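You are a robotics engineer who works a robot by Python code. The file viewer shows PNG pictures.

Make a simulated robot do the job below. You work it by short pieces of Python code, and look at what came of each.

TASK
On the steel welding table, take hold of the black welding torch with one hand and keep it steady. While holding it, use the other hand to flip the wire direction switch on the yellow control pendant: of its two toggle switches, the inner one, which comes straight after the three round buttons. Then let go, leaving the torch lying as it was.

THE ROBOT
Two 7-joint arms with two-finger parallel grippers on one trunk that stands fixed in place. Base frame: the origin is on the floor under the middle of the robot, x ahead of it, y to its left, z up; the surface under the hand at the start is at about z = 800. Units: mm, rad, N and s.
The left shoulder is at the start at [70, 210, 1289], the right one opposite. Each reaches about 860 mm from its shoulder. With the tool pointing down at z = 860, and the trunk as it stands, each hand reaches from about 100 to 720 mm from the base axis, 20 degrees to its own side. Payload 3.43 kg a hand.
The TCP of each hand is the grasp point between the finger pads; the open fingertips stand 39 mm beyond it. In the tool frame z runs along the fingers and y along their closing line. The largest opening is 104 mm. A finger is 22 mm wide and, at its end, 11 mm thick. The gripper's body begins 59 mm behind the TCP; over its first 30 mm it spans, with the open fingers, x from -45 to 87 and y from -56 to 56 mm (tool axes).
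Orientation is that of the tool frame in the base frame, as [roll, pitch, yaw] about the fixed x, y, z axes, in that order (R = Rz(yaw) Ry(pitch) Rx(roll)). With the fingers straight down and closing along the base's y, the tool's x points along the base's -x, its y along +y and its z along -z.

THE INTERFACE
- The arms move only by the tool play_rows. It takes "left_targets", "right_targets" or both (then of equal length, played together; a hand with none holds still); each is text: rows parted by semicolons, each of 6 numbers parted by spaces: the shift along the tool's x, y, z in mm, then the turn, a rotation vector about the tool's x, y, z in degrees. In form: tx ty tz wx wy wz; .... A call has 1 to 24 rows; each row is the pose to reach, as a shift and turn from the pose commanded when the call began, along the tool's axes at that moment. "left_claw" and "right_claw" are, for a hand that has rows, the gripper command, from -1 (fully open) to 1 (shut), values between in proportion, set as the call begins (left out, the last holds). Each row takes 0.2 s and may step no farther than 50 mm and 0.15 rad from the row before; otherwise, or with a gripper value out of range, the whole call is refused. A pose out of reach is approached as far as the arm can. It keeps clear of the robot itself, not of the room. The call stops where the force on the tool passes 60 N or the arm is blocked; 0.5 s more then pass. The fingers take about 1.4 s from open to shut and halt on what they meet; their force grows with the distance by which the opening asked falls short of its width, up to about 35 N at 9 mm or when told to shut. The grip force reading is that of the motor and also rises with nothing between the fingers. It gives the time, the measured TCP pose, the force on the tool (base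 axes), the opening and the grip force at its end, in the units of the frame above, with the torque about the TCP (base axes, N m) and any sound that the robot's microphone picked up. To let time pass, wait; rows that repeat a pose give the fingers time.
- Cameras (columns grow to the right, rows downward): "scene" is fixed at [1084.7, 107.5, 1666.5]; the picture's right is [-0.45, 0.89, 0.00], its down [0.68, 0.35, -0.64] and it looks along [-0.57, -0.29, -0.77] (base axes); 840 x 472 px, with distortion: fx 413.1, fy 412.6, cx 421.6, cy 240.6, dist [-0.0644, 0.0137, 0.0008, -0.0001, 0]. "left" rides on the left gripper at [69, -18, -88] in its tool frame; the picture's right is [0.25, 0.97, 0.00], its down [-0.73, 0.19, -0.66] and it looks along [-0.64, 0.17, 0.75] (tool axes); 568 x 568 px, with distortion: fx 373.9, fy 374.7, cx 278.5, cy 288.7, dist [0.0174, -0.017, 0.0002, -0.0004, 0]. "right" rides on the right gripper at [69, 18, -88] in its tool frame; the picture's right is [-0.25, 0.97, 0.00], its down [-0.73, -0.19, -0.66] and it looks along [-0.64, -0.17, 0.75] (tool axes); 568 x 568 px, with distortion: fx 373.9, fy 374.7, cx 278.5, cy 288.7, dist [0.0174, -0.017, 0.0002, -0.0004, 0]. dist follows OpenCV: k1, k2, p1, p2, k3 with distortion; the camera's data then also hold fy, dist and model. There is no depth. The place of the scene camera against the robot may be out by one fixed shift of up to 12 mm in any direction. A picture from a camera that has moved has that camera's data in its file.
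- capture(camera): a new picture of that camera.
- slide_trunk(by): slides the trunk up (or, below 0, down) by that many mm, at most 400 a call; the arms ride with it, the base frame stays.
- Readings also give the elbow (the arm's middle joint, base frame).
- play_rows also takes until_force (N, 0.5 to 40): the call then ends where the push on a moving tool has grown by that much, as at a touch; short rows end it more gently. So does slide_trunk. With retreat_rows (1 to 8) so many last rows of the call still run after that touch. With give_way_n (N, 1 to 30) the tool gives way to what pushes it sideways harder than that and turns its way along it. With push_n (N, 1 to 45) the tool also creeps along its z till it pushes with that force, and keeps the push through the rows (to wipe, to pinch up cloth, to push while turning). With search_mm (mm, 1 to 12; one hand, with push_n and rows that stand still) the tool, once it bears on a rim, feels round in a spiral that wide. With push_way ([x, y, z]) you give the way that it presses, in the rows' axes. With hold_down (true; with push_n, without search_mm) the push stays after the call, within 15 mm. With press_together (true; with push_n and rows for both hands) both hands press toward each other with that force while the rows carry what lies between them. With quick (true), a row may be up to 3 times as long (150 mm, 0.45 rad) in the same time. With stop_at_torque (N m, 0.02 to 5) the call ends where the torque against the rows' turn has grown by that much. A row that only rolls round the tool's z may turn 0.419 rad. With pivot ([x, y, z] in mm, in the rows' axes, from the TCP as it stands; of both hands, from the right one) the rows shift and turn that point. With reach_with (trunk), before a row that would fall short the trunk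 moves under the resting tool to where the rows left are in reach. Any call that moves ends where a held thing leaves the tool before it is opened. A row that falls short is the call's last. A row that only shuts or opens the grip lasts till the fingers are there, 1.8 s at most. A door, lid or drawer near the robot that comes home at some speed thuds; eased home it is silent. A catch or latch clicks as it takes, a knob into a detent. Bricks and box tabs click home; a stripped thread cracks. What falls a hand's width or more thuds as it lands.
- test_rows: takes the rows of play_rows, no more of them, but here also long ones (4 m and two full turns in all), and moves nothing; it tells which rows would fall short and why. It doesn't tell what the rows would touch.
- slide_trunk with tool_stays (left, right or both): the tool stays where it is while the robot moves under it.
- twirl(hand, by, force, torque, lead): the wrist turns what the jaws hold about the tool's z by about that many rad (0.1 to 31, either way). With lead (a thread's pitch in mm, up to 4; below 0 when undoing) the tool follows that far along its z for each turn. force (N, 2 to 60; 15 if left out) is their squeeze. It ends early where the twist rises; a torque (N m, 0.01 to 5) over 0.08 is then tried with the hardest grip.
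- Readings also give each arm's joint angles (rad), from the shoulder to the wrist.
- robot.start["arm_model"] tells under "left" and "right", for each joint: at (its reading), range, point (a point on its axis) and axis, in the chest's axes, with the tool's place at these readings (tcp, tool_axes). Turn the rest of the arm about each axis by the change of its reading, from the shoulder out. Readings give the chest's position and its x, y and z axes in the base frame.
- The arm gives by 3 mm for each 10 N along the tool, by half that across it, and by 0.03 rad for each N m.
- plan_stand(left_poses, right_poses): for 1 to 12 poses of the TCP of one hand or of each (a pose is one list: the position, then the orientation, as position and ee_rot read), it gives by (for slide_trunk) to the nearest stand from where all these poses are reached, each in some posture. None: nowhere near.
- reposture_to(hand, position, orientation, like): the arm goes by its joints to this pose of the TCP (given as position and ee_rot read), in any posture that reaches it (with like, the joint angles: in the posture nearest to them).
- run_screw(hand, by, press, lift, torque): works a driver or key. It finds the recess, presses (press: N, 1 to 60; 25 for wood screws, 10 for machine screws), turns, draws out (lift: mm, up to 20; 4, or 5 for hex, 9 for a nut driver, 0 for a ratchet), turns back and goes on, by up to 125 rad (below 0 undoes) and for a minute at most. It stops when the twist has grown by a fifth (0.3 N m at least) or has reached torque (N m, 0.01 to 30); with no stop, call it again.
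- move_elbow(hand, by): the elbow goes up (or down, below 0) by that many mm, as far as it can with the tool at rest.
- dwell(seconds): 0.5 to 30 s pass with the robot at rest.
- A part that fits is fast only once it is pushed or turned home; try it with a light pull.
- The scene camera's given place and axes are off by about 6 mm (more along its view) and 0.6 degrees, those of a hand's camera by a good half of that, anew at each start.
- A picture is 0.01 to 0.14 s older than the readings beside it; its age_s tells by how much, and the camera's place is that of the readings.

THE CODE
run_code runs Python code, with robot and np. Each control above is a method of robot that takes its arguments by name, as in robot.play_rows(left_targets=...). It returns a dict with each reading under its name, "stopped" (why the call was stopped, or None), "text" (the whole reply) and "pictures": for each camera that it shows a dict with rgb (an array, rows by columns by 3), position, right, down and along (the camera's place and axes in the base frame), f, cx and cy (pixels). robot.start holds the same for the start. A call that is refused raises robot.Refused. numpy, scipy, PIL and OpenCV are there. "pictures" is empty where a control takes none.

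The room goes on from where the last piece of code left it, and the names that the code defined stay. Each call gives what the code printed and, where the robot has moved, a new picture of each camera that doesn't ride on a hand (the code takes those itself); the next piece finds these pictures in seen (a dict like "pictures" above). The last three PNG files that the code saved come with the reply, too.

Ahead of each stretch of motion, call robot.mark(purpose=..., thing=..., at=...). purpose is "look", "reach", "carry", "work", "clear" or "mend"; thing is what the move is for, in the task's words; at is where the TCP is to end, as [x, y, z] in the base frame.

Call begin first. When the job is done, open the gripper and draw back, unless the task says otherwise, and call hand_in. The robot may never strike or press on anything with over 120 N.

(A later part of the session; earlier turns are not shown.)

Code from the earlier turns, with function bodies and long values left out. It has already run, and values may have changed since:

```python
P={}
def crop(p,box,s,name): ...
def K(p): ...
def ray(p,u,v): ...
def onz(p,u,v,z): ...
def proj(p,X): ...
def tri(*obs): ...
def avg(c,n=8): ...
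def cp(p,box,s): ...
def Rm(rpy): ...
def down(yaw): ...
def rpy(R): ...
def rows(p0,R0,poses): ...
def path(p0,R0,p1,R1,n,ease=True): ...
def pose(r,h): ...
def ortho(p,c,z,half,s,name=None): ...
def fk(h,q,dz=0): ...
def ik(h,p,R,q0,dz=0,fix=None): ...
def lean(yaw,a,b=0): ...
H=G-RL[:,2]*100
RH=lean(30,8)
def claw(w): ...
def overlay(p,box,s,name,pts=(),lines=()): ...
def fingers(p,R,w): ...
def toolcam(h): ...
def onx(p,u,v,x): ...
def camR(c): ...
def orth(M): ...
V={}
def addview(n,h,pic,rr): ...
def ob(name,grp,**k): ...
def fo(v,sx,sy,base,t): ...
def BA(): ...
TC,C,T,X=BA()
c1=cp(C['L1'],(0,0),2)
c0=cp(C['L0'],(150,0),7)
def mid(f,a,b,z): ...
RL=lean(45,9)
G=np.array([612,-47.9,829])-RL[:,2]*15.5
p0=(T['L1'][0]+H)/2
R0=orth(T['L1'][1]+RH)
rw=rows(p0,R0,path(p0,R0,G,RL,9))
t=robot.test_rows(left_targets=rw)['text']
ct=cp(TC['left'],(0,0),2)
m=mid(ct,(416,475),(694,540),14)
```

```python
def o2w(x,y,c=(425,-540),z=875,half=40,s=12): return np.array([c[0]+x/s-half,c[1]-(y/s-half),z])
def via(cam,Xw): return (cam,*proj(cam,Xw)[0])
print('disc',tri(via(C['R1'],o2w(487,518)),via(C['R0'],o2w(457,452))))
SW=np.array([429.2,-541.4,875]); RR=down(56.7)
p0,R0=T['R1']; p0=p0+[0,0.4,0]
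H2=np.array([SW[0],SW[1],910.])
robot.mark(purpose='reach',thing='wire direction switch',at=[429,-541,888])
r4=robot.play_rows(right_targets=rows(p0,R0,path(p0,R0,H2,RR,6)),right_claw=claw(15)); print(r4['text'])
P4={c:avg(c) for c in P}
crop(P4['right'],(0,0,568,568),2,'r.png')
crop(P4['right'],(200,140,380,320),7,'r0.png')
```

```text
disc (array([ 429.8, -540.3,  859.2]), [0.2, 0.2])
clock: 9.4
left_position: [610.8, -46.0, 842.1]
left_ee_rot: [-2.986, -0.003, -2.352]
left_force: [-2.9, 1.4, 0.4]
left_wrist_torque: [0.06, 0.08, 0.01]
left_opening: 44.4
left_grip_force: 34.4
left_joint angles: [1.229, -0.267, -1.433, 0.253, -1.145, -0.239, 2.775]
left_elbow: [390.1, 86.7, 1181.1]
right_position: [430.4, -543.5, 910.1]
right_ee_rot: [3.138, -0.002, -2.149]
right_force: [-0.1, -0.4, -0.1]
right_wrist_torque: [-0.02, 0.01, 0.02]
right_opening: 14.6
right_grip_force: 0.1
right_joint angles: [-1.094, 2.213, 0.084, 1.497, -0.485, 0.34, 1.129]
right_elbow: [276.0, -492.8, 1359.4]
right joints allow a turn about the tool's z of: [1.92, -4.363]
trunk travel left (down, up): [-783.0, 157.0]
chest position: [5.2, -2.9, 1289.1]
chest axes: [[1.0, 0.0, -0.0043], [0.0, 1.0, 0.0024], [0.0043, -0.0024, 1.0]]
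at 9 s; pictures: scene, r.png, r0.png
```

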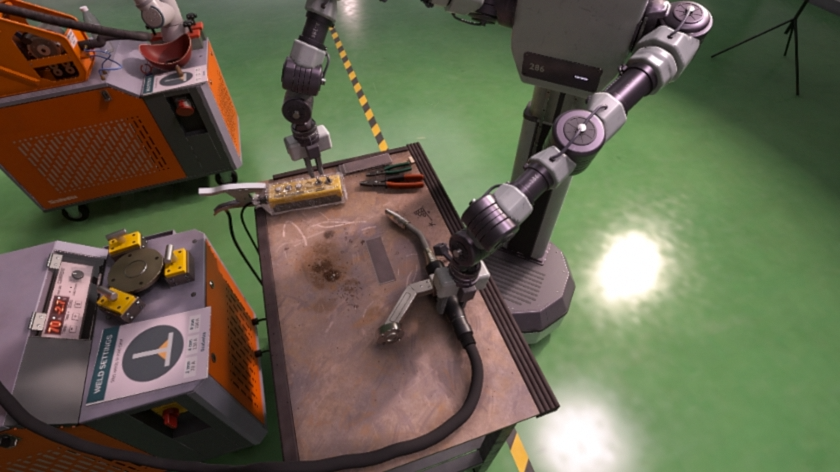

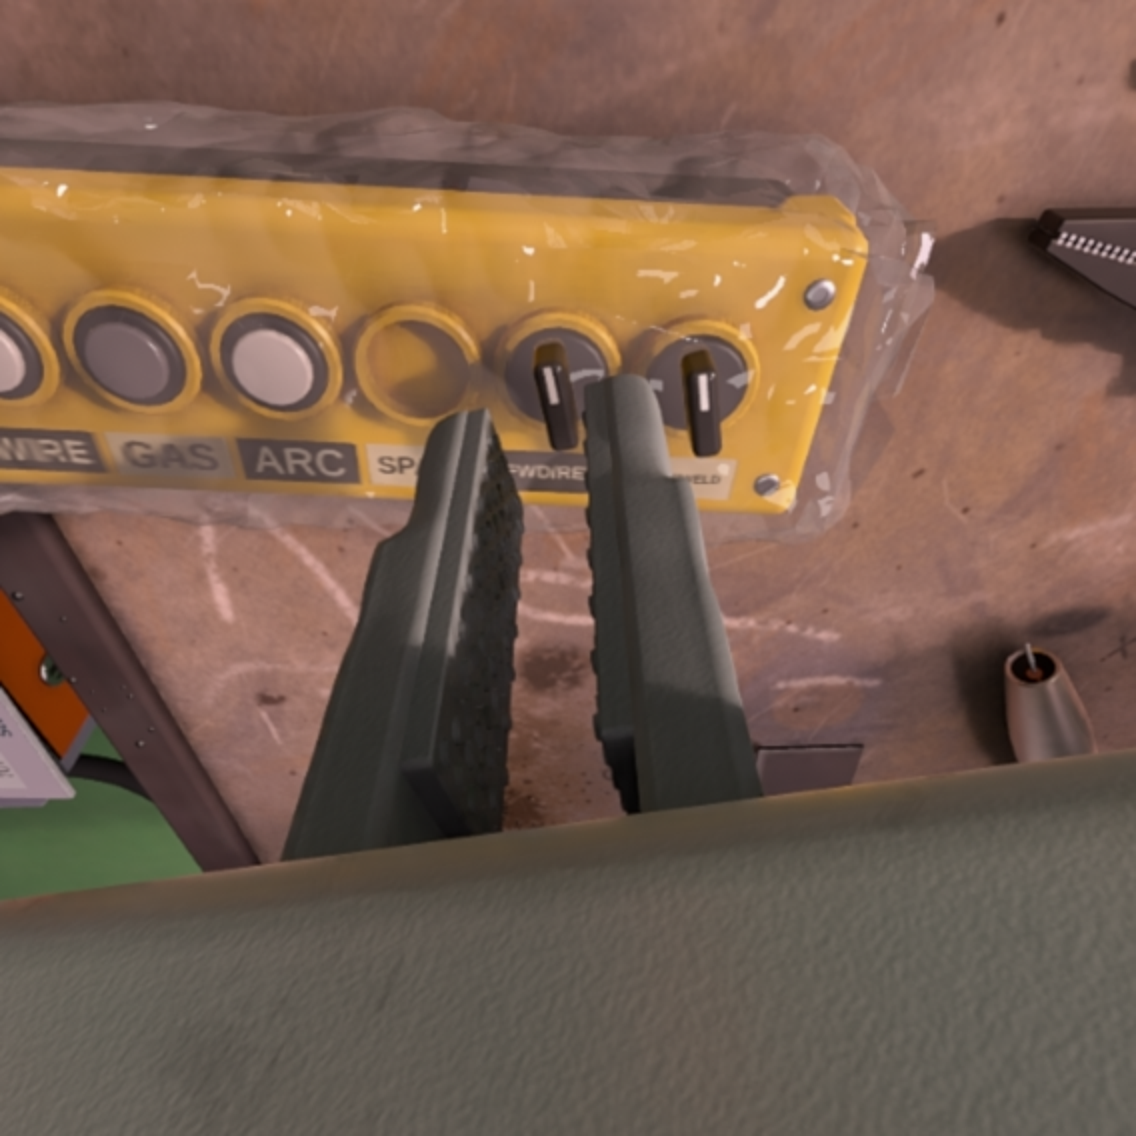

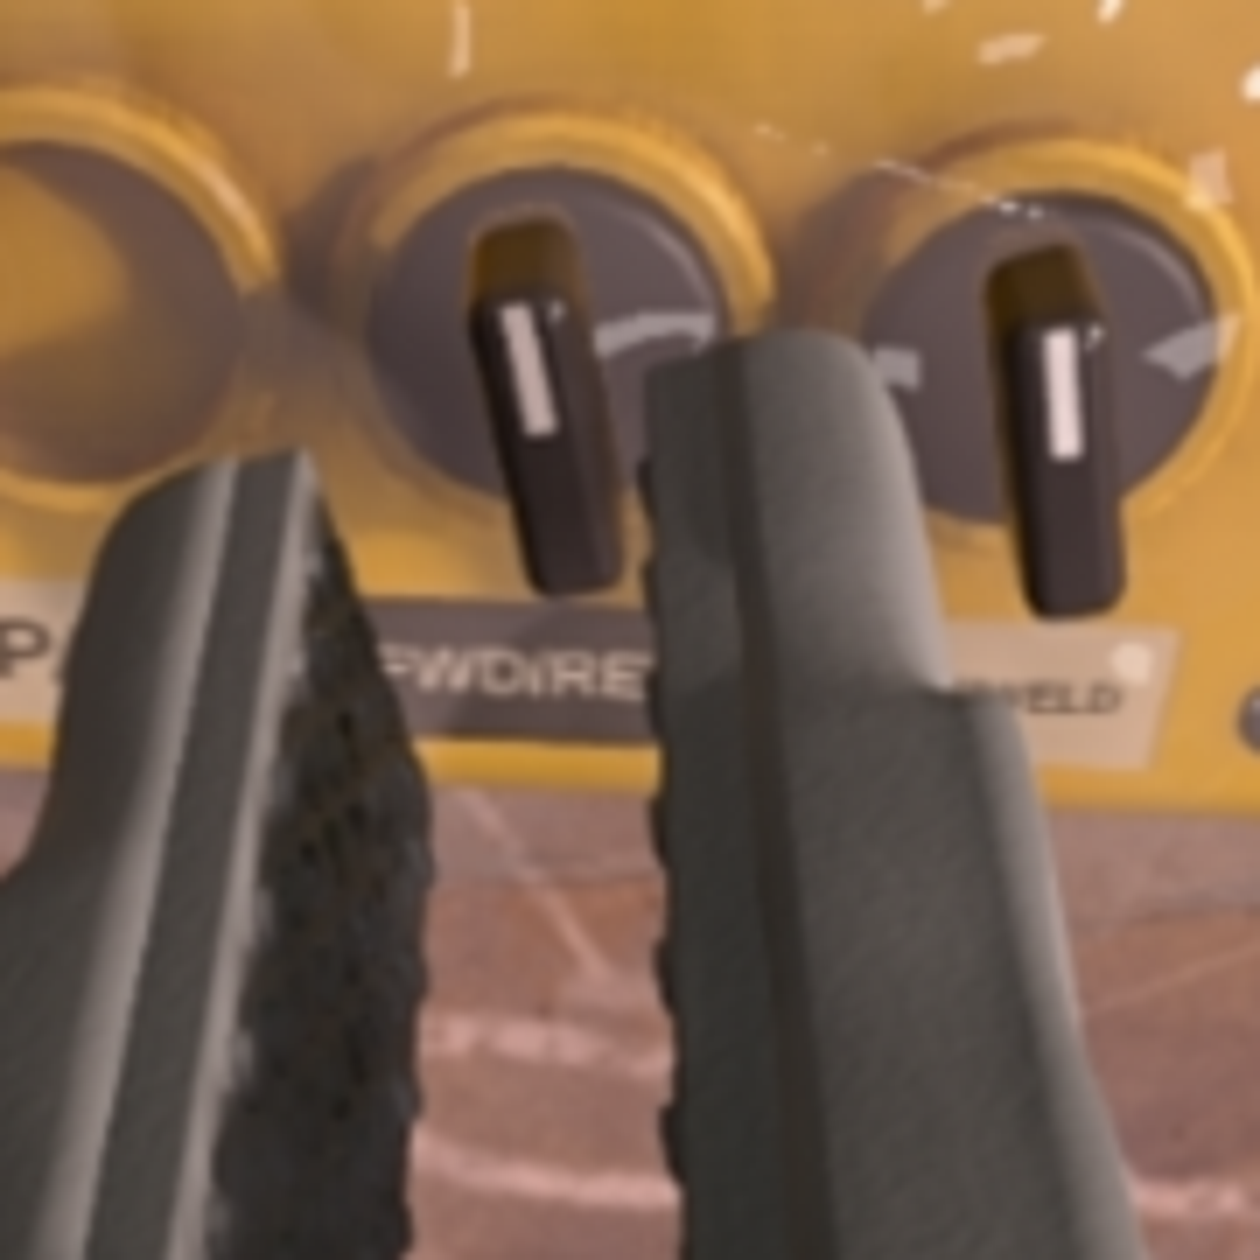

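```python
addview('R4','right',P4['right'],r4)
A2=cp(P4['right'],(0,0),2);A7=cp(P4['right'],(200,140),7)
ob('b2','B',R4=A2(125,359));ob('b3','B',R4=A2(272,368));ob('s1','F',R4=A2(819.5,294));ob('s2','F',R4=A2(767,485))
ob('w_in','W',R4=A7(528,370));ob('w_out','W',R4=A7(1062,393));ob('cross','T',R4=A2(1123,647))
ob('d_in','D',R4=A7(549,336),R1=via(C['R1'],o2w(487,518)),R0=via(C['R0'],o2w(457,452)))
fo('R4',1,-1,0,A7(305,450));fo('R4',1,1,0,A7(645,370));fo('R4',-1,-1,0,A7(428,785));fo('R4',1,-1,1,A2(435,765));fo('R4',1,1,1,A2(605,740))
TC,C,T,X=BA()
p4,R4=T['R4'];print(p4,V['R4']['p'])
for n in ('w_in','w_out','d_in'): print(n,X[n].round(1),(R4.T@(X[n]-p4)).round(1))
c7=cp(C['R4'],(200,140),7); zt=X['w_in'][2]
for q in [(515,305),(541,435),(520,296),(578,592),(1057,328),(1067,458),(495,450),(606,440)]:
    w=onz(*c7(*q),zt);print(q,w.round(1),(R4.T@(w-p4)).round(1))
t7=cp(TC['right'],(200,140),7)
print([onx(*t7(*q),10.5) for q in [(305,450),(645,370),(880,370),(950,685),(1015,700),(100,540),(35,860)]])
ortho(C['R4'],(425,-540),zt,40,12,'r.png')
```

```text
rms 0.6866206522419127 mounts [ -2.3   2.1   4.5  -4.8  -3.    3.8  -3.6   0.3  -1.1   3.8   1.7  -3.4
   0.5   0.3  -9.6   5.3  -6.9 -14.3] finger [ 0.189 69.235  0.92  10.439]
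{'arm': (np.float64(839.8), np.float64(1.6)), 'blk': (np.float64(854.6), np.float64(1.7)), 'T': (np.float64(801.5), np.float64(1.0)), 'B': (np.float64(860.4), np.float64(1.2)), 'F': (np.float64(855.5), np.float64(1.1)), 'PL': (np.float64(802.6), np.float64(2.1)), 'W': (np.float64(873.0), np.float64(1.2)), 'D': (np.float64(856.2), np.float64(1.5))}
[ 430.33758422 -542.29371879  910.81995513] [ 430.78294983 -543.09758628  909.9734935 ]
w_in [ 427.3 -545.6  873. ] [ 4.4  0.6 37.8]
w_out [ 409.2 -523.9  873.1] [-3.9 27.6 37.9]
d_in [ 431.1 -540.7  856.5] [-1.9  0.1 54.3]
(515, 305) [ 425.  -548.5  873. ] [ 8.1  0.9 37.8]
(541, 435) [ 429.5 -542.6  873. ] [ 0.6  0.4 37.8]
(520, 296) [ 424.4 -548.7  873. ] [ 8.5  1.3 37.8]
(578, 592) [ 435.2 -534.6  873. ] [-9.2 -0.  37.8]
(1057, 328) [ 407. -527.  873.] [-0.1 27.8 37.9]
(1067, 458) [ 411.5 -520.9  873. ] [-7.7 27.4 37.9]
(495, 450) [ 431.8 -543.8  873. ] [ 0.4 -2.2 37.8]
(606, 440) [ 427.4 -539.9  873. ] [-0.5  3.7 37.8]
[array([10.5, -8.4, 22.4]), array([10.5,  8. , 22.4]), array([10.5, 18.5, 17.2]), array([10.5, 18.8, -7.9]), array([10.5, 21. , -9.7]), array([ 10.5, -18.1,  18.2]), array([ 10.5, -17.2,  -6.7])]
at 9 s; pictures: r.png
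```

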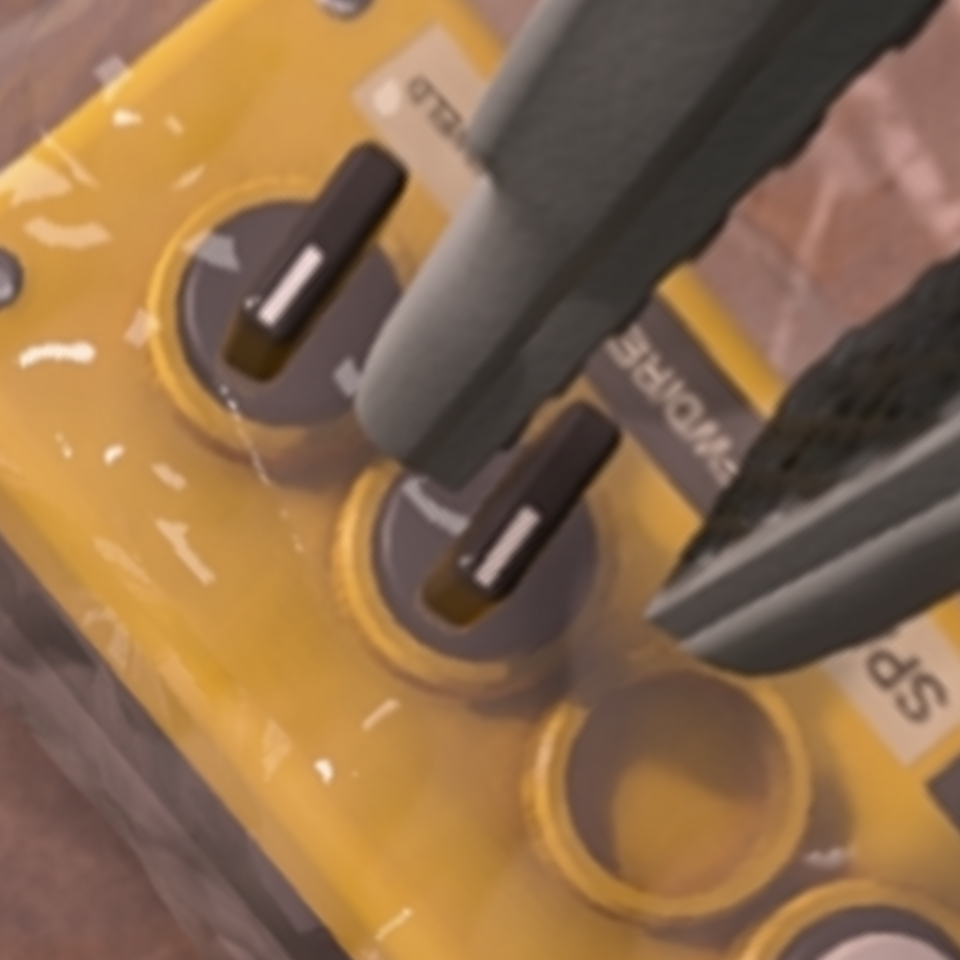

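```python
def lin(v,n): return '; '.join(' '.join('%.3f'%(x*i/n) for x in v) for i in range(1,n+1))
robot.mark(purpose='reach',thing='wire direction switch',at=[430,-542,886])
r5=robot.play_rows(right_targets=lin([0,0.5,24.5,0,0,3.3],4),until_force=4); print(r5['text'])
P5={c:avg(c) for c in P}
crop(P5['right'],(0,0,568,568),2,'r.png')
crop(P5['right'],(200,160,380,340),7,'r0.png')
```

```text
clock: 10.8
left_position: [610.8, -46.0, 842.1]
left_ee_rot: [-2.986, -0.003, -2.352]
left_force: [-0.9, 1.3, 0.6]
left_wrist_torque: [0.08, 0.12, 0.0]
left_opening: 44.4
left_grip_force: 34.2
left_joint angles: [1.229, -0.267, -1.435, 0.251, -1.143, -0.237, 2.775]
left_elbow: [390.1, 86.7, 1181.1]
right_position: [429.8, -542.9, 894.5]
right_ee_rot: [3.138, -0.005, -2.185]
right_force: [0.0, -0.3, 0.8]
right_wrist_torque: [-0.01, -0.02, -0.01]
right_opening: 14.6
right_grip_force: 0.1
right_joint angles: [-1.147, 2.327, -0.094, 1.492, -0.234, 0.361, 1.302]
right_elbow: [303.1, -474.4, 1360.8]
right hand out of reach, approached as far as the arm can: row 4 (row 4: joint 1 at its end (1 is at the shoulder); short by 9.0 mm and 0.017 rad)
right joints allow a turn about the tool's z of: [1.745, -4.363]
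trunk travel left (down, up): [-783.0, 157.0]
chest position: [5.2, -3.0, 1289.2]
chest axes: [[1.0, 0.0, -0.0043], [0.0, 1.0, 0.0025], [0.0043, -0.0025, 1.0]]
at 11 s; pictures: scene, r.png, r0.png
```

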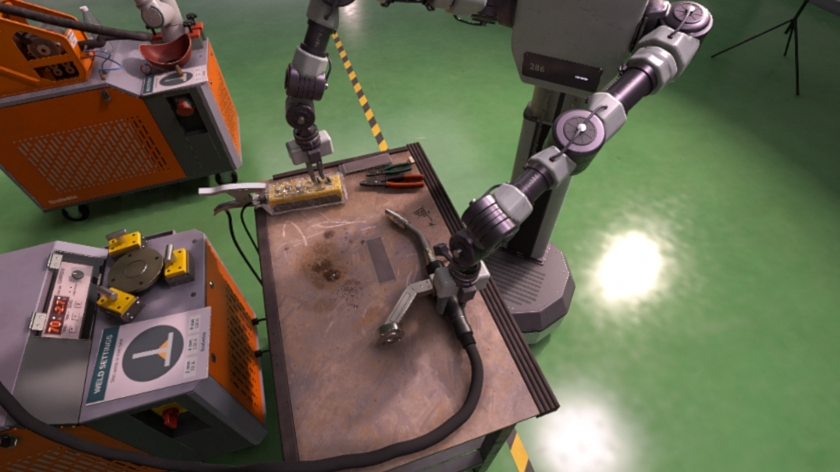

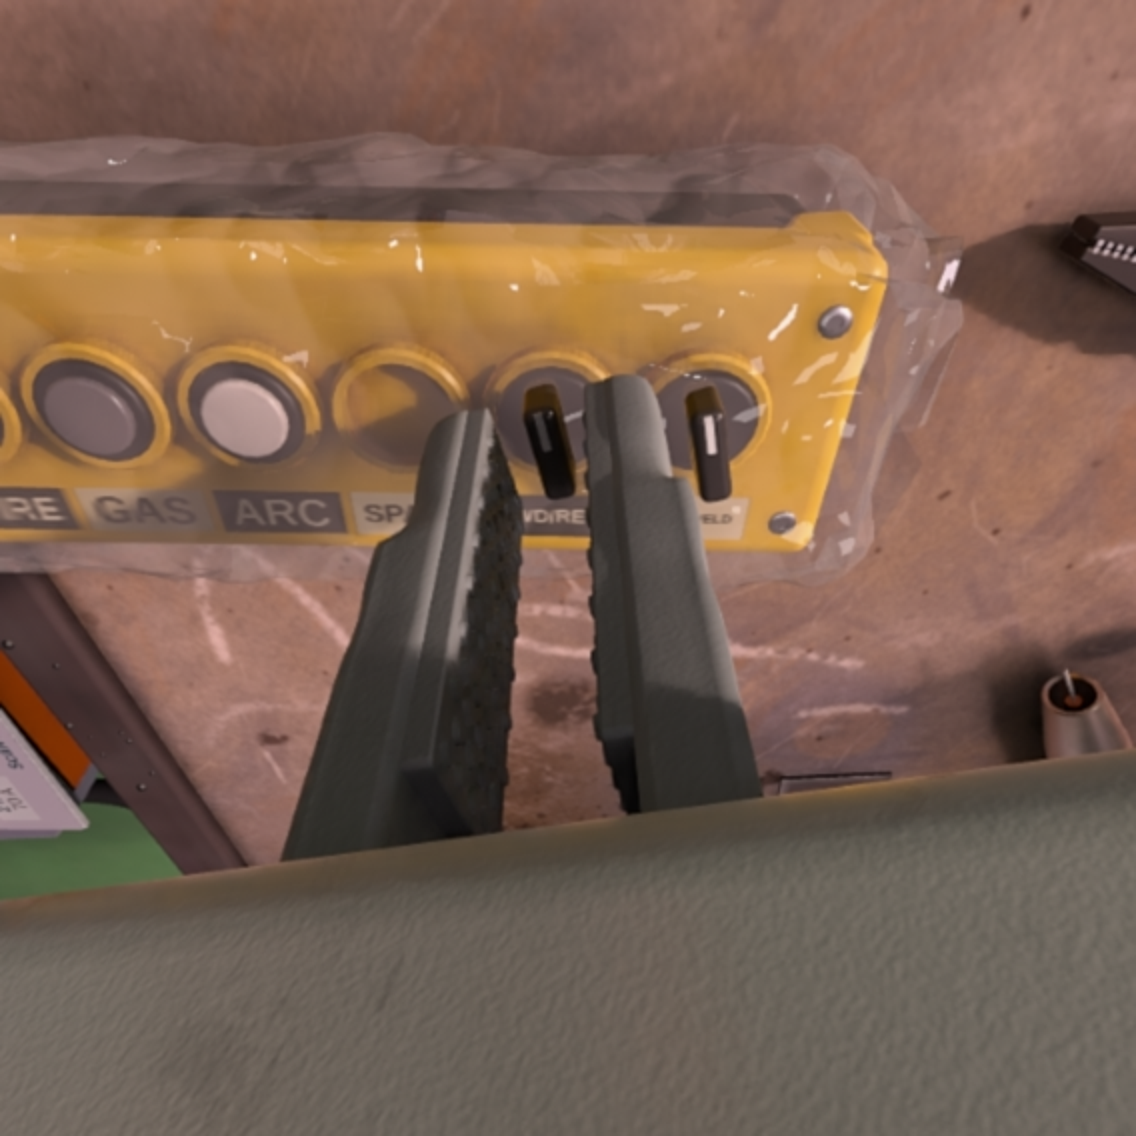

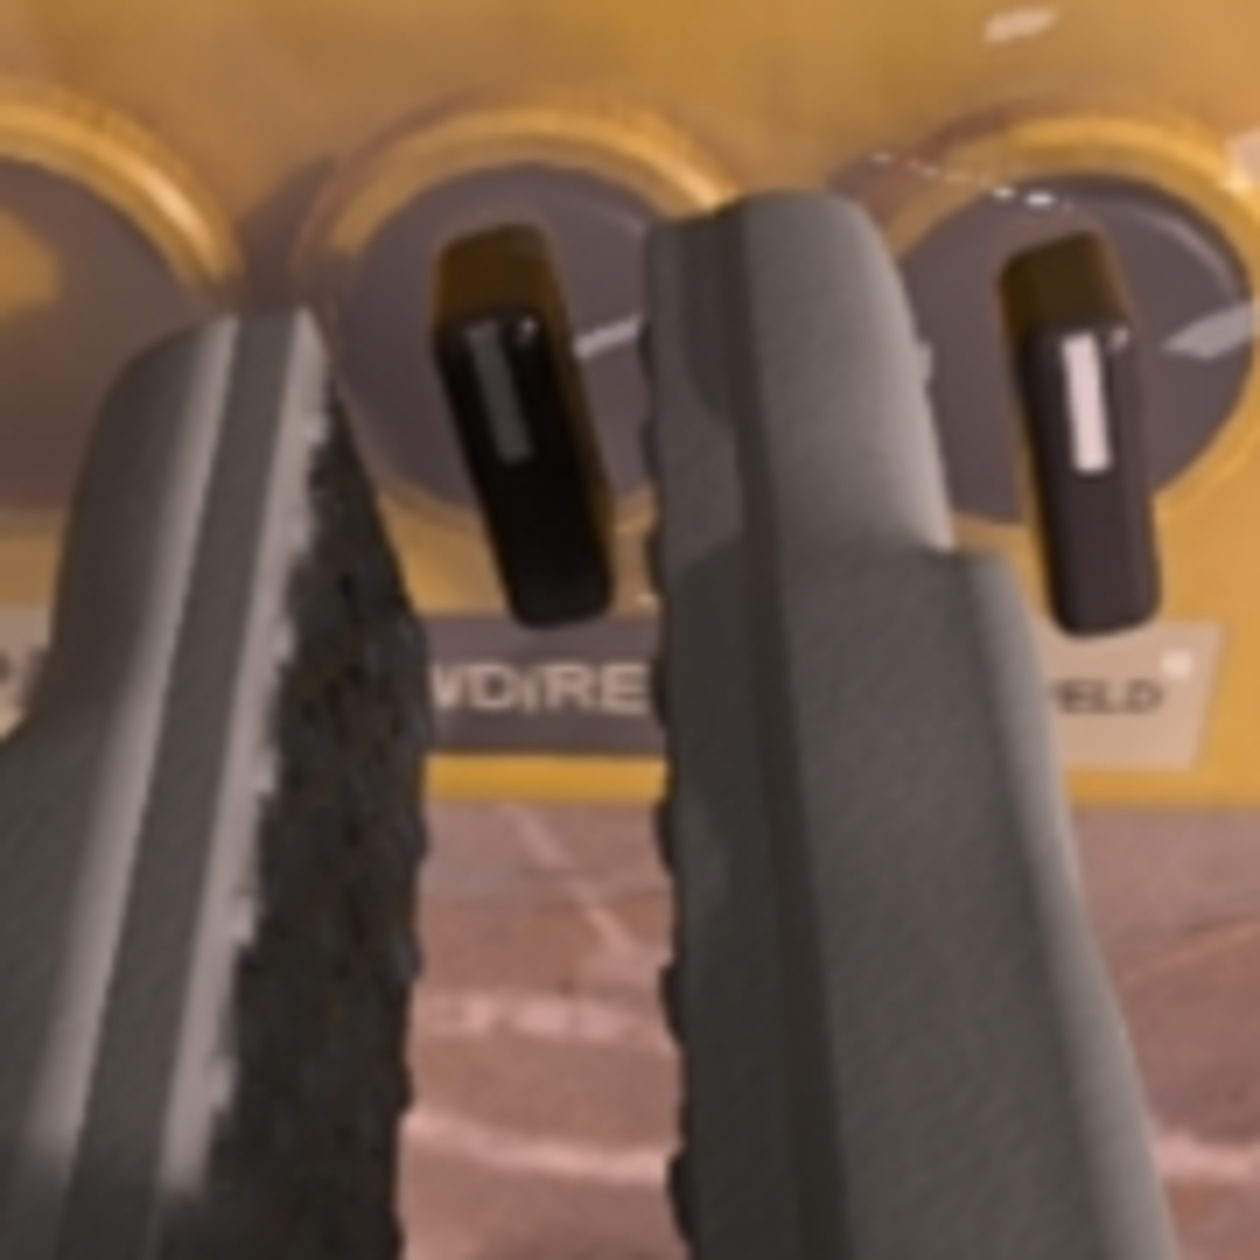

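```python
print(robot.test_rows(right_targets=lin([0,0,9,0,0,1],3)+'; 0 0 9 0 0 15; 0 0 9 0 0 30')['text'])
print(robot.test_rows(right_targets=lin([0,0,20,0,0,1],6))['text'])
q5=np.array(r5['right_joint angles']); pf,Rf,pts=fk('right',q5); print(pf,pts[3])
for dz in (0,9):
  for j3 in (0.6,0.3,0.08,-0.1,-0.25,-0.4,-0.6,-0.8,-1.0):
    q,e=ik('right',pf-[0,0,dz],orth(Rf),q5,0,(2,j3)); print(dz,q.round(2),round(e,1),fk('right',q)[2][3].round())
```

```text
right hand would fall short: row 2, 3, 4, 5 (row 2: joint 1 at its end (1 is at the shoulder); short by 6.0 mm and 0.0 rad; another posture of the arm reaches the last pose; with reach_with the robot looks for a place from which the rows are in reach)
right hand would fall short: row 2, 3, 4, 5, 6 (row 2: joint 1 at its end (1 is at the shoulder); short by 6.0 mm and 0.0 rad; another posture of the arm reaches the last pose; with reach_with the robot looks for a place from which the rows are in reach)
[ 425.74478656 -540.18990663  897.72688192] [ 303.05842689 -469.51217339 1360.51536828]
0 [-1.15  2.02  0.42  1.52 -0.79  0.2   0.99] 19.4 [ 232. -524. 1330.]
0 [-1.15  2.12  0.26  1.49 -0.63  0.27  1.08] 7.2 [ 258. -508. 1340.]
0 [-1.15  2.23  0.08  1.48 -0.44  0.33  1.19] 0.0 [ 283. -489. 1350.]
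0 [-1.15  2.33 -0.1   1.49 -0.23  0.36  1.31] 0.0 [ 304. -469. 1361.]
0 [-1.15  2.41 -0.24  1.51 -0.06  0.36  1.4 ] 2.9 [ 320. -452. 1367.]
0 [-1.15  2.47 -0.34  1.53  0.07  0.35  1.47] 8.7 [ 330. -439. 1373.]
0 [-1.15  2.52 -0.44  1.56  0.2   0.33  1.53] 16.9 [ 339. -425. 1378.]
0 [-1.15  2.57 -0.52  1.58  0.29  0.31  1.56] 24.9 [ 346. -415. 1382.]
0 [-1.15  2.57 -0.56  1.58  0.34  0.31  1.57] 29.8 [ 345. -416. 1383.]
9 [-1.15  2.02  0.39  1.53 -0.76  0.19  1.  ] 24.0 [ 233. -523. 1331.]
9 [-1.15  2.13  0.23  1.5  -0.59  0.26  1.09] 12.8 [ 259. -507. 1340.]
9 [-1.15  2.23  0.07  1.49 -0.41  0.31  1.19] 6.8 [ 282. -490. 1350.]
9 [-1.15  2.32 -0.09  1.5  -0.23  0.34  1.3 ] 6.1 [ 302. -471. 1359.]
9 [-1.15  2.39 -0.21  1.52 -0.08  0.34  1.38] 9.3 [ 315. -457. 1365.]
9 [-1.15  2.44 -0.31  1.54  0.04  0.33  1.44] 14.2 [ 325. -444. 1371.]
9 [-1.15  2.5  -0.41  1.56  0.16  0.32  1.5 ] 21.7 [ 335. -431. 1376.]
9 [-1.15  2.54 -0.49  1.59  0.26  0.3   1.54] 29.3 [ 342. -421. 1380.]
9 [-1.15  2.57 -0.55  1.6   0.33  0.29  1.56] 35.6 [ 345. -416. 1383.]
at 11 s; pictures: scene
```

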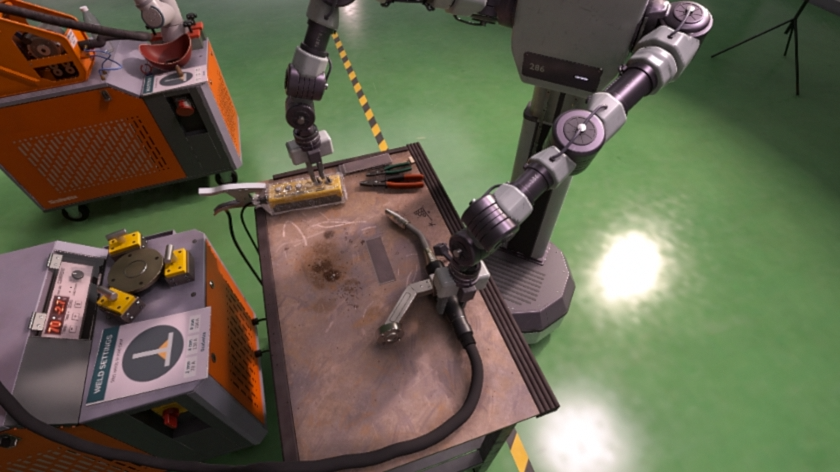

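```python
robot.mark(purpose='reach',thing='wire direction switch',at=[430,-542,886])
r6=robot.slide_trunk(by=-25,tool_stays='both'); print(r6['text'])
P6={c:avg(c) for c in P}
crop(P6['left'],(0,0,568,568),2,'l.png')
crop(P6['right'],(0,0,568,568),2,'r.png')
crop(P6['right'],(200,160,380,340),7,'r0.png')
print(robot.test_rows(right_targets=lin([0,0,15,0,0,1],3)+'; 0 0 15 0 0 15; 0 0 15 0 0 30; 0 0 15 0 0 45')['text'])
```

```text
clock: 11.9
left_position: [610.7, -46.0, 842.4]
left_ee_rot: [-2.989, -0.002, -2.35]
left_force: [1.1, 0.4, -0.9]
left_wrist_torque: [0.1, 0.04, 0.03]
left_opening: 44.4
left_grip_force: 34.1
left_joint angles: [1.25, -0.182, -1.37, 0.468, -1.229, -0.333, 2.889]
left_elbow: [398.2, 115.3, 1161.5]
right_position: [431.1, -543.1, 895.4]
right_ee_rot: [3.138, -0.005, -2.185]
right_force: [-0.4, -0.1, 0.1]
right_wrist_torque: [0.01, -0.04, 0.0]
right_opening: 14.6
right_grip_force: 0.0
right_joint angles: [-1.052, 2.334, -0.136, 1.539, -0.262, 0.377, 1.293]
right_elbow: [297.7, -465.8, 1359.1]
trunk travel left (down, up): [-758.0, 182.0]
chest position: [6.4, -3.7, 1262.8]
chest axes: [[1.0, 0.0001, -0.0048], [-0.0001, 1.0, 0.0025], [0.0048, -0.0025, 1.0]]
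every row is in reach
at 12 s; pictures: scene, l.png, r.png, r0.png
```

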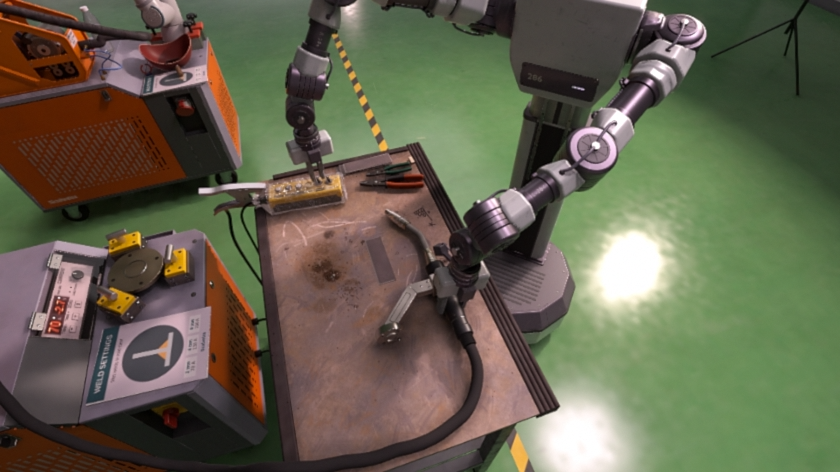

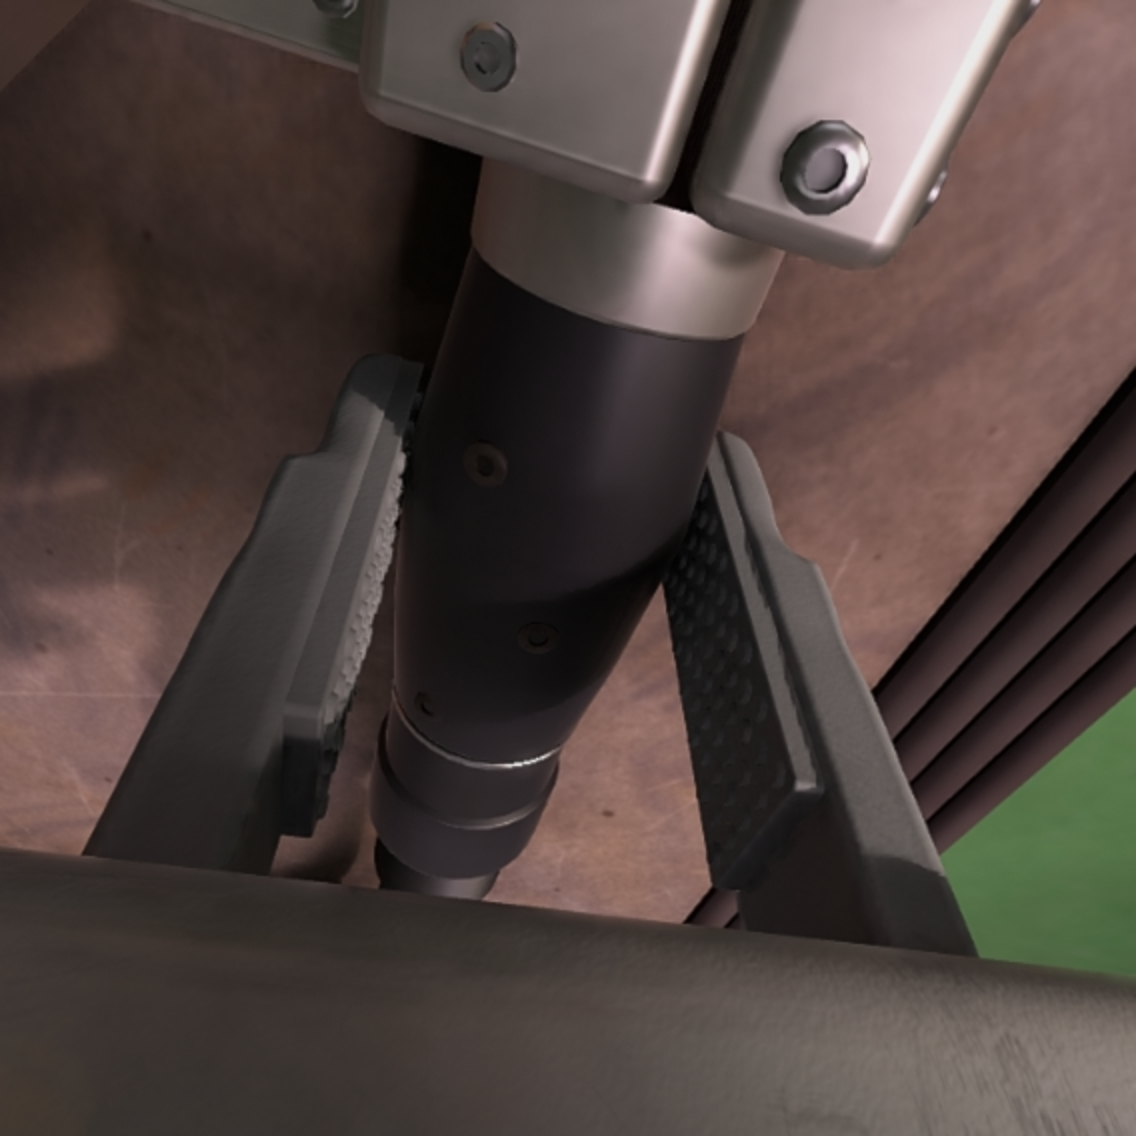

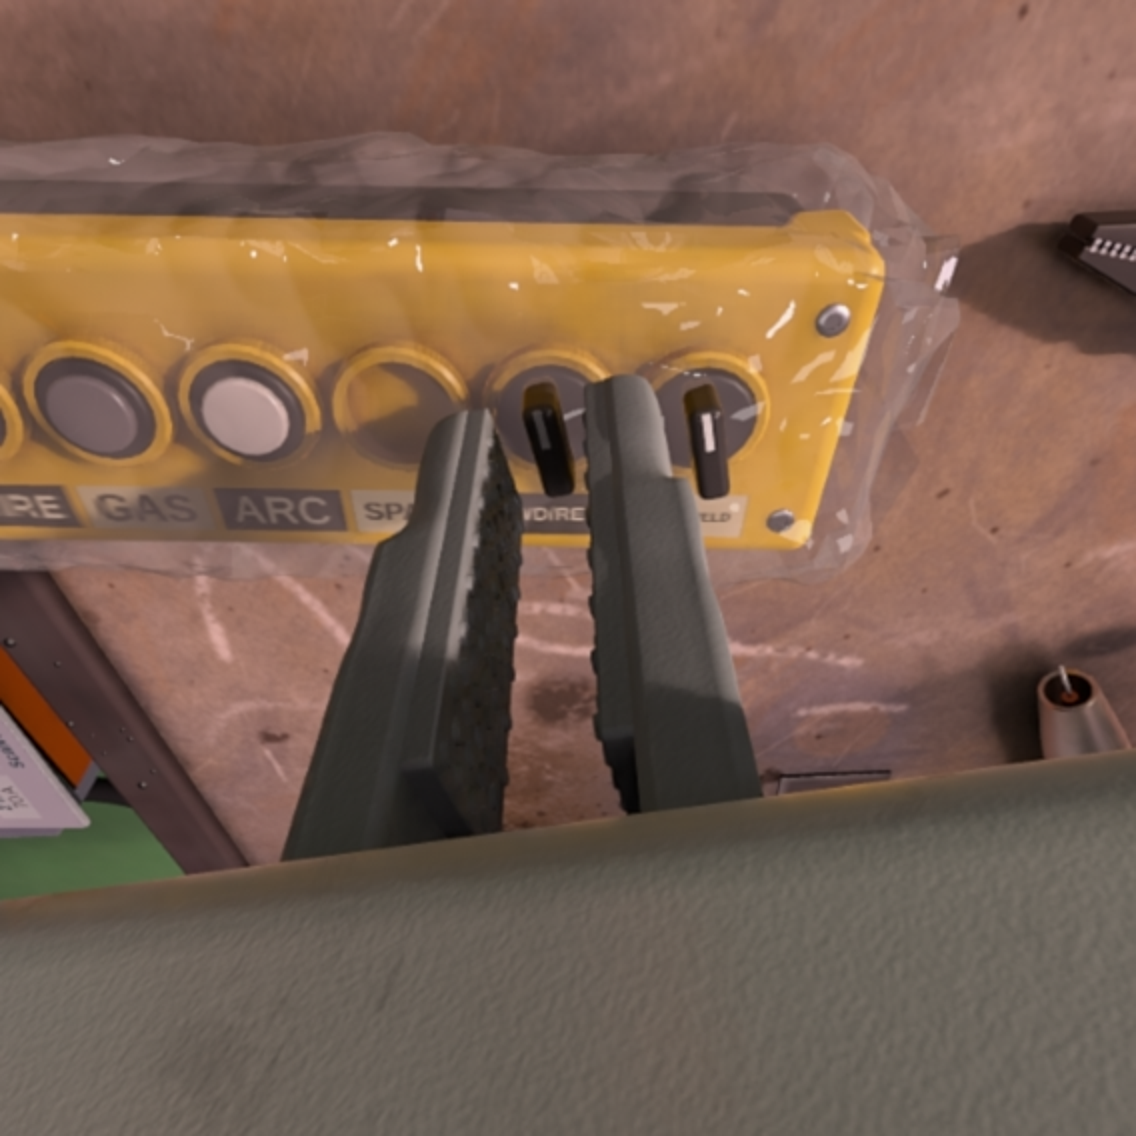

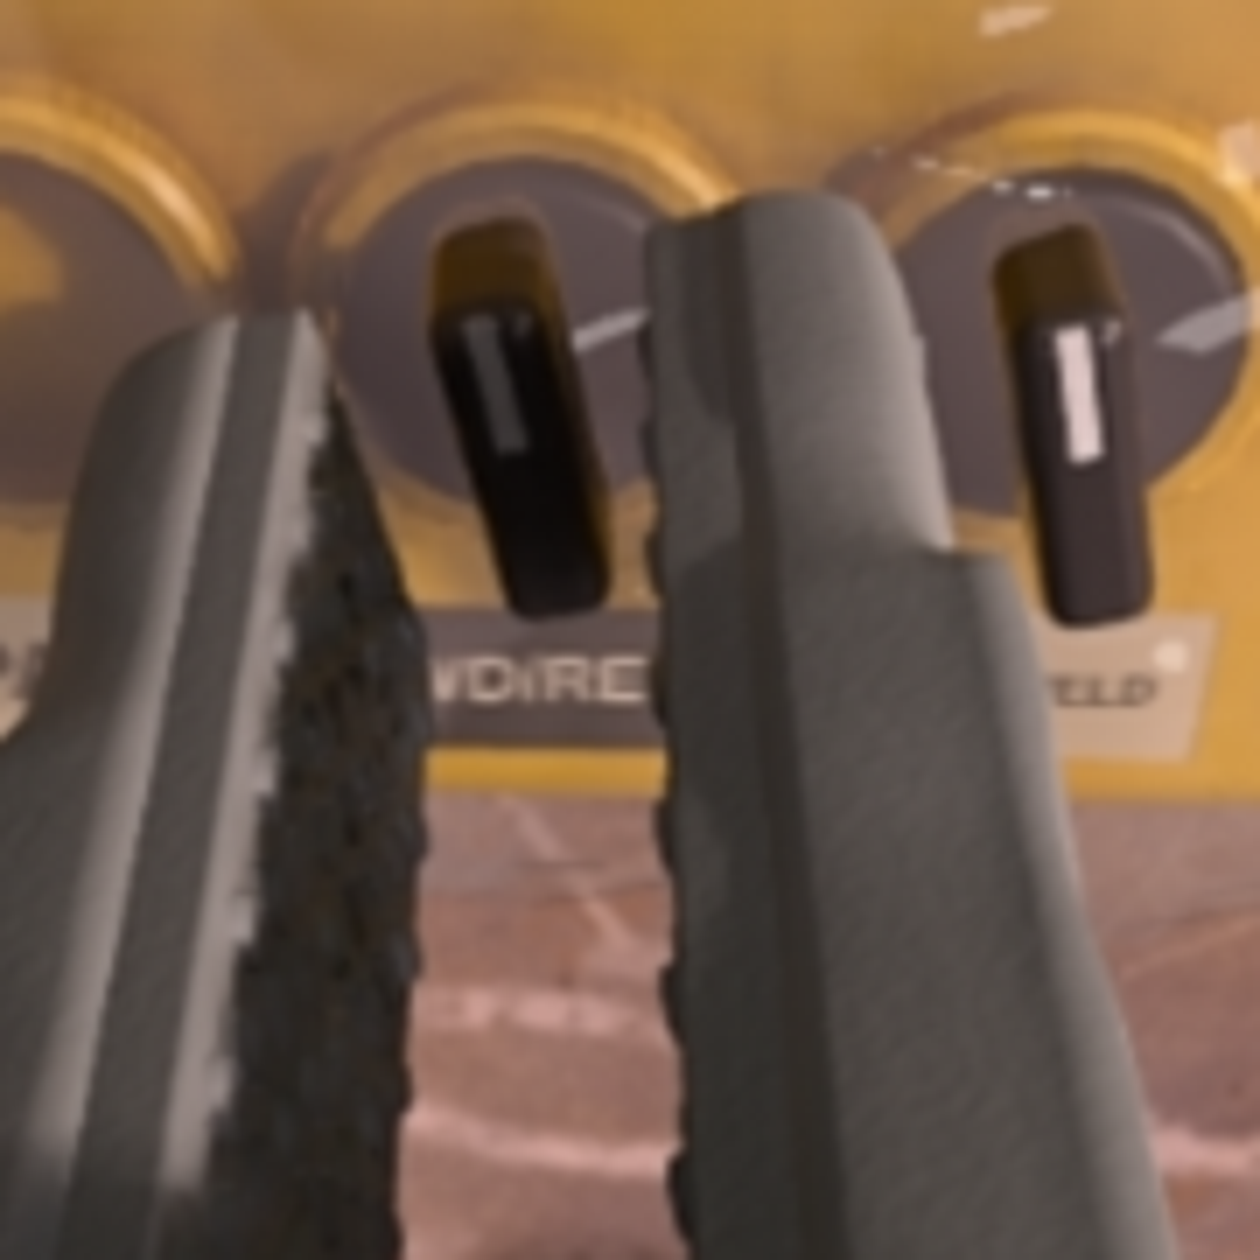

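```python
addview('R6','right',P6['right'],r6)
A2=cp(P6['right'],(0,0),2);A7=cp(P6['right'],(200,160),7)
ob('b2','B',R6=A2(88,414));ob('b3','B',R6=A2(246,417));ob('s1','F',R6=A2(833,319.5));ob('s2','F',R6=A2(780,521))
ob('w_in','W',R6=A7(496,385));ob('w_out','W',R6=A7(1078,394))
TC,C,T,X=BA()
p6,R6=T['R6'];print(p6,V['R6']['p'])
for n in ('w_in','w_out','d_in'): print(n,X[n].round(1),(R6.T@(X[n]-p6)).round(1))
c7=cp(C['R6'],(200,160),7); zt=X['w_in'][2]
for q in [(479,316),(513,453),(480,305),(560,614),(1070,325),(1086,462)]:
    w=onz(*c7(*q),zt);print(q,w.round(1),(R6.T@(w-p6)).round(1))
```

```text
rms 1.4287990719831845 mounts [ -2.8   1.8   5.3  -4.4  -2.7  -2.2  -3.7   0.1   0.    2.8  -1.5  -3.1
  -1.9   0.  -12.3   8.   -6.6  -9.6] finger [ 0.187 68.608  0.766 10.357]
{'arm': (np.float64(839.7), np.float64(1.6)), 'blk': (np.float64(853.8), np.float64(1.7)), 'T': (np.float64(800.6), np.float64(1.0)), 'B': (np.float64(856.9), np.float64(1.1)), 'F': (np.float64(852.2), np.float64(1.0)), 'PL': (np.float64(826.5), np.float64(11.1)), 'W': (np.float64(870.2), np.float64(1.1)), 'D': (np.float64(851.7), np.float64(1.6))}
[ 429.88304604 -542.19111404  894.75415103] [ 430.87180333 -542.61619905  894.95007543]
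w_in [ 429.1 -545.1  869.2] [ 2.7 -1.2 25.5]
w_out [ 410.8 -523.2  869.5] [-4.7 26.4 25.3]
d_in [ 433.3 -539.9  851.8] [-4.  -1.7 42.9]
(479, 316) [ 426.7 -548.2  869.2] [ 6.6 -1.  25.5]
(513, 453) [ 431.5 -542.1  869.2] [-1.1 -1.3 25.5]
(480, 305) [ 426.2 -548.5  869.2] [ 7.1 -0.8 25.5]
(560, 614) [ 437.3 -534.   869.2] [-11.1  -1.5  25.5]
(1070, 325) [ 408.6 -526.1  869.2] [-1.  26.5 25.6]
(1086, 462) [ 413.3 -519.8  869.2] [-8.8 26.3 25.6]
at 12 s; pictures: none, as the robot has not moved
```

```python
import scipy.optimize as so
def least_squares(f,x0,**k):
    if 'loss' in k:
        x0=so.least_squares(f,x0,method='lm',max_nfev=20000).x
    return so.least_squares(f,x0,**k)
TC,C,T,X=BA()
p6,R6=T['R6'];print(p6,V['R6']['p'])
for n in ('w_in','w_out','d_in'): print(n,X[n].round(1),(R6.T@(X[n]-p6)).round(1))
c7=cp(C['R6'],(200,160),7); zt=X['w_in'][2]
for q in [(479,316),(513,453),(480,305),(560,614),(1070,325),(1086,462)]:
    w=onz(*c7(*q),zt);print(q,w.round(1),(R6.T@(w-p6)).round(1))
```

```text
rms 0.6954750403522119 mounts [ -2.3   2.1   4.6  -4.7  -3.2   3.5  -3.5   0.3  -1.    3.9   0.8  -3.6
   0.7   0.3  -9.2   5.8  -7.2 -13.6] finger [ 0.189 69.202  0.927 10.442]
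{'arm': (np.float64(839.2), np.float64(1.6)), 'blk': (np.float64(854.0), np.float64(1.7)), 'T': (np.float64(801.1), np.float64(1.0)), 'B': (np.float64(859.8), np.float64(1.1)), 'F': (np.float64(854.8), np.float64(1.0)), 'PL': (np.float64(803.2), np.float64(2.0)), 'W': (np.float64(872.2), np.float64(1.0)), 'D': (np.float64(855.7), np.float64(1.5))}
[ 429.54824507 -542.06438581  895.37404922] [ 430.87180333 -542.61619905  894.95007543]
w_in [ 428.  -545.8  872.1] [ 3.9 -0.9 23.3]
w_out [ 409.8 -524.   872.2] [-3.5 26.4 23.2]
d_in [ 431.8 -540.9  855.7] [-2.4 -1.3 39.6]
(479, 316) [ 425.6 -548.8  872.1] [ 7.7 -0.7 23.3]
(513, 453) [ 430.2 -542.8  872.1] [ 0.1 -1.1 23.3]
(480, 305) [ 425.1 -549.1  872.1] [ 8.2 -0.5 23.3]
(560, 614) [ 436.  -534.8  872.1] [-9.8 -1.2 23.2]
(1070, 325) [ 407.6 -527.1  872.1] [ 0.2 26.5 23.4]
(1086, 462) [ 412.2 -520.8  872.1] [-7.5 26.3 23.3]
at 12 s; pictures: none, as the robot has not moved
```

```python
r7=robot.play_rows(right_targets=lin([-0.7,-0.9,10.3,0,0,1.7],2),until_force=4); print(r7['text'])
P7={'right':avg('right')}
crop(P7['right'],(200,160,380,340),7,'r0.png')
if r7['stopped'] is None and abs(r7['right_position'][2]-885)<2.5:
    r8=robot.play_rows(right_targets='0 0 0 0 0 0',right_claw=1); print(r8['text'])
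    P8={'right':avg('right')}
    crop(P8['right'],(200,160,380,340),7,'r.png')
```

```text
clock: 13.2
left_position: [610.7, -46.1, 842.4]
left_ee_rot: [-2.989, 0.0, -2.35]
left_force: [-0.8, -0.2, 0.0]
left_wrist_torque: [0.04, 0.0, -0.01]
left_opening: 44.4
left_grip_force: 34.0
left_joint angles: [1.251, -0.187, -1.372, 0.456, -1.227, -0.33, 2.882]
left_elbow: [398.1, 115.0, 1161.6]
right_position: [430.1, -542.6, 887.5]
right_ee_rot: [3.139, -0.004, -2.214]
right_force: [0.8, 0.2, -0.5]
right_wrist_torque: [-0.03, -0.01, -0.01]
right_opening: 14.6
right_grip_force: 0.0
right_joint angles: [-1.08, 2.327, -0.115, 1.524, -0.264, 0.37, 1.321]
right_elbow: [296.9, -471.5, 1348.2]
right joints allow a turn about the tool's z of: [1.92, -4.538]
trunk travel left (down, up): [-758.0, 182.0]
chest position: [5.1, -2.2, 1263.0]
chest axes: [[1.0, 0.0001, -0.0044], [0.0, 1.0, 0.0023], [0.0044, -0.0023, 1.0]]
stopped in row 2 (right hand): the force on the tool changed by as much as was asked; the commanded pose now lies on the row's line, as far along as the tool got
at 13 s; pictures: scene, r0.png
```

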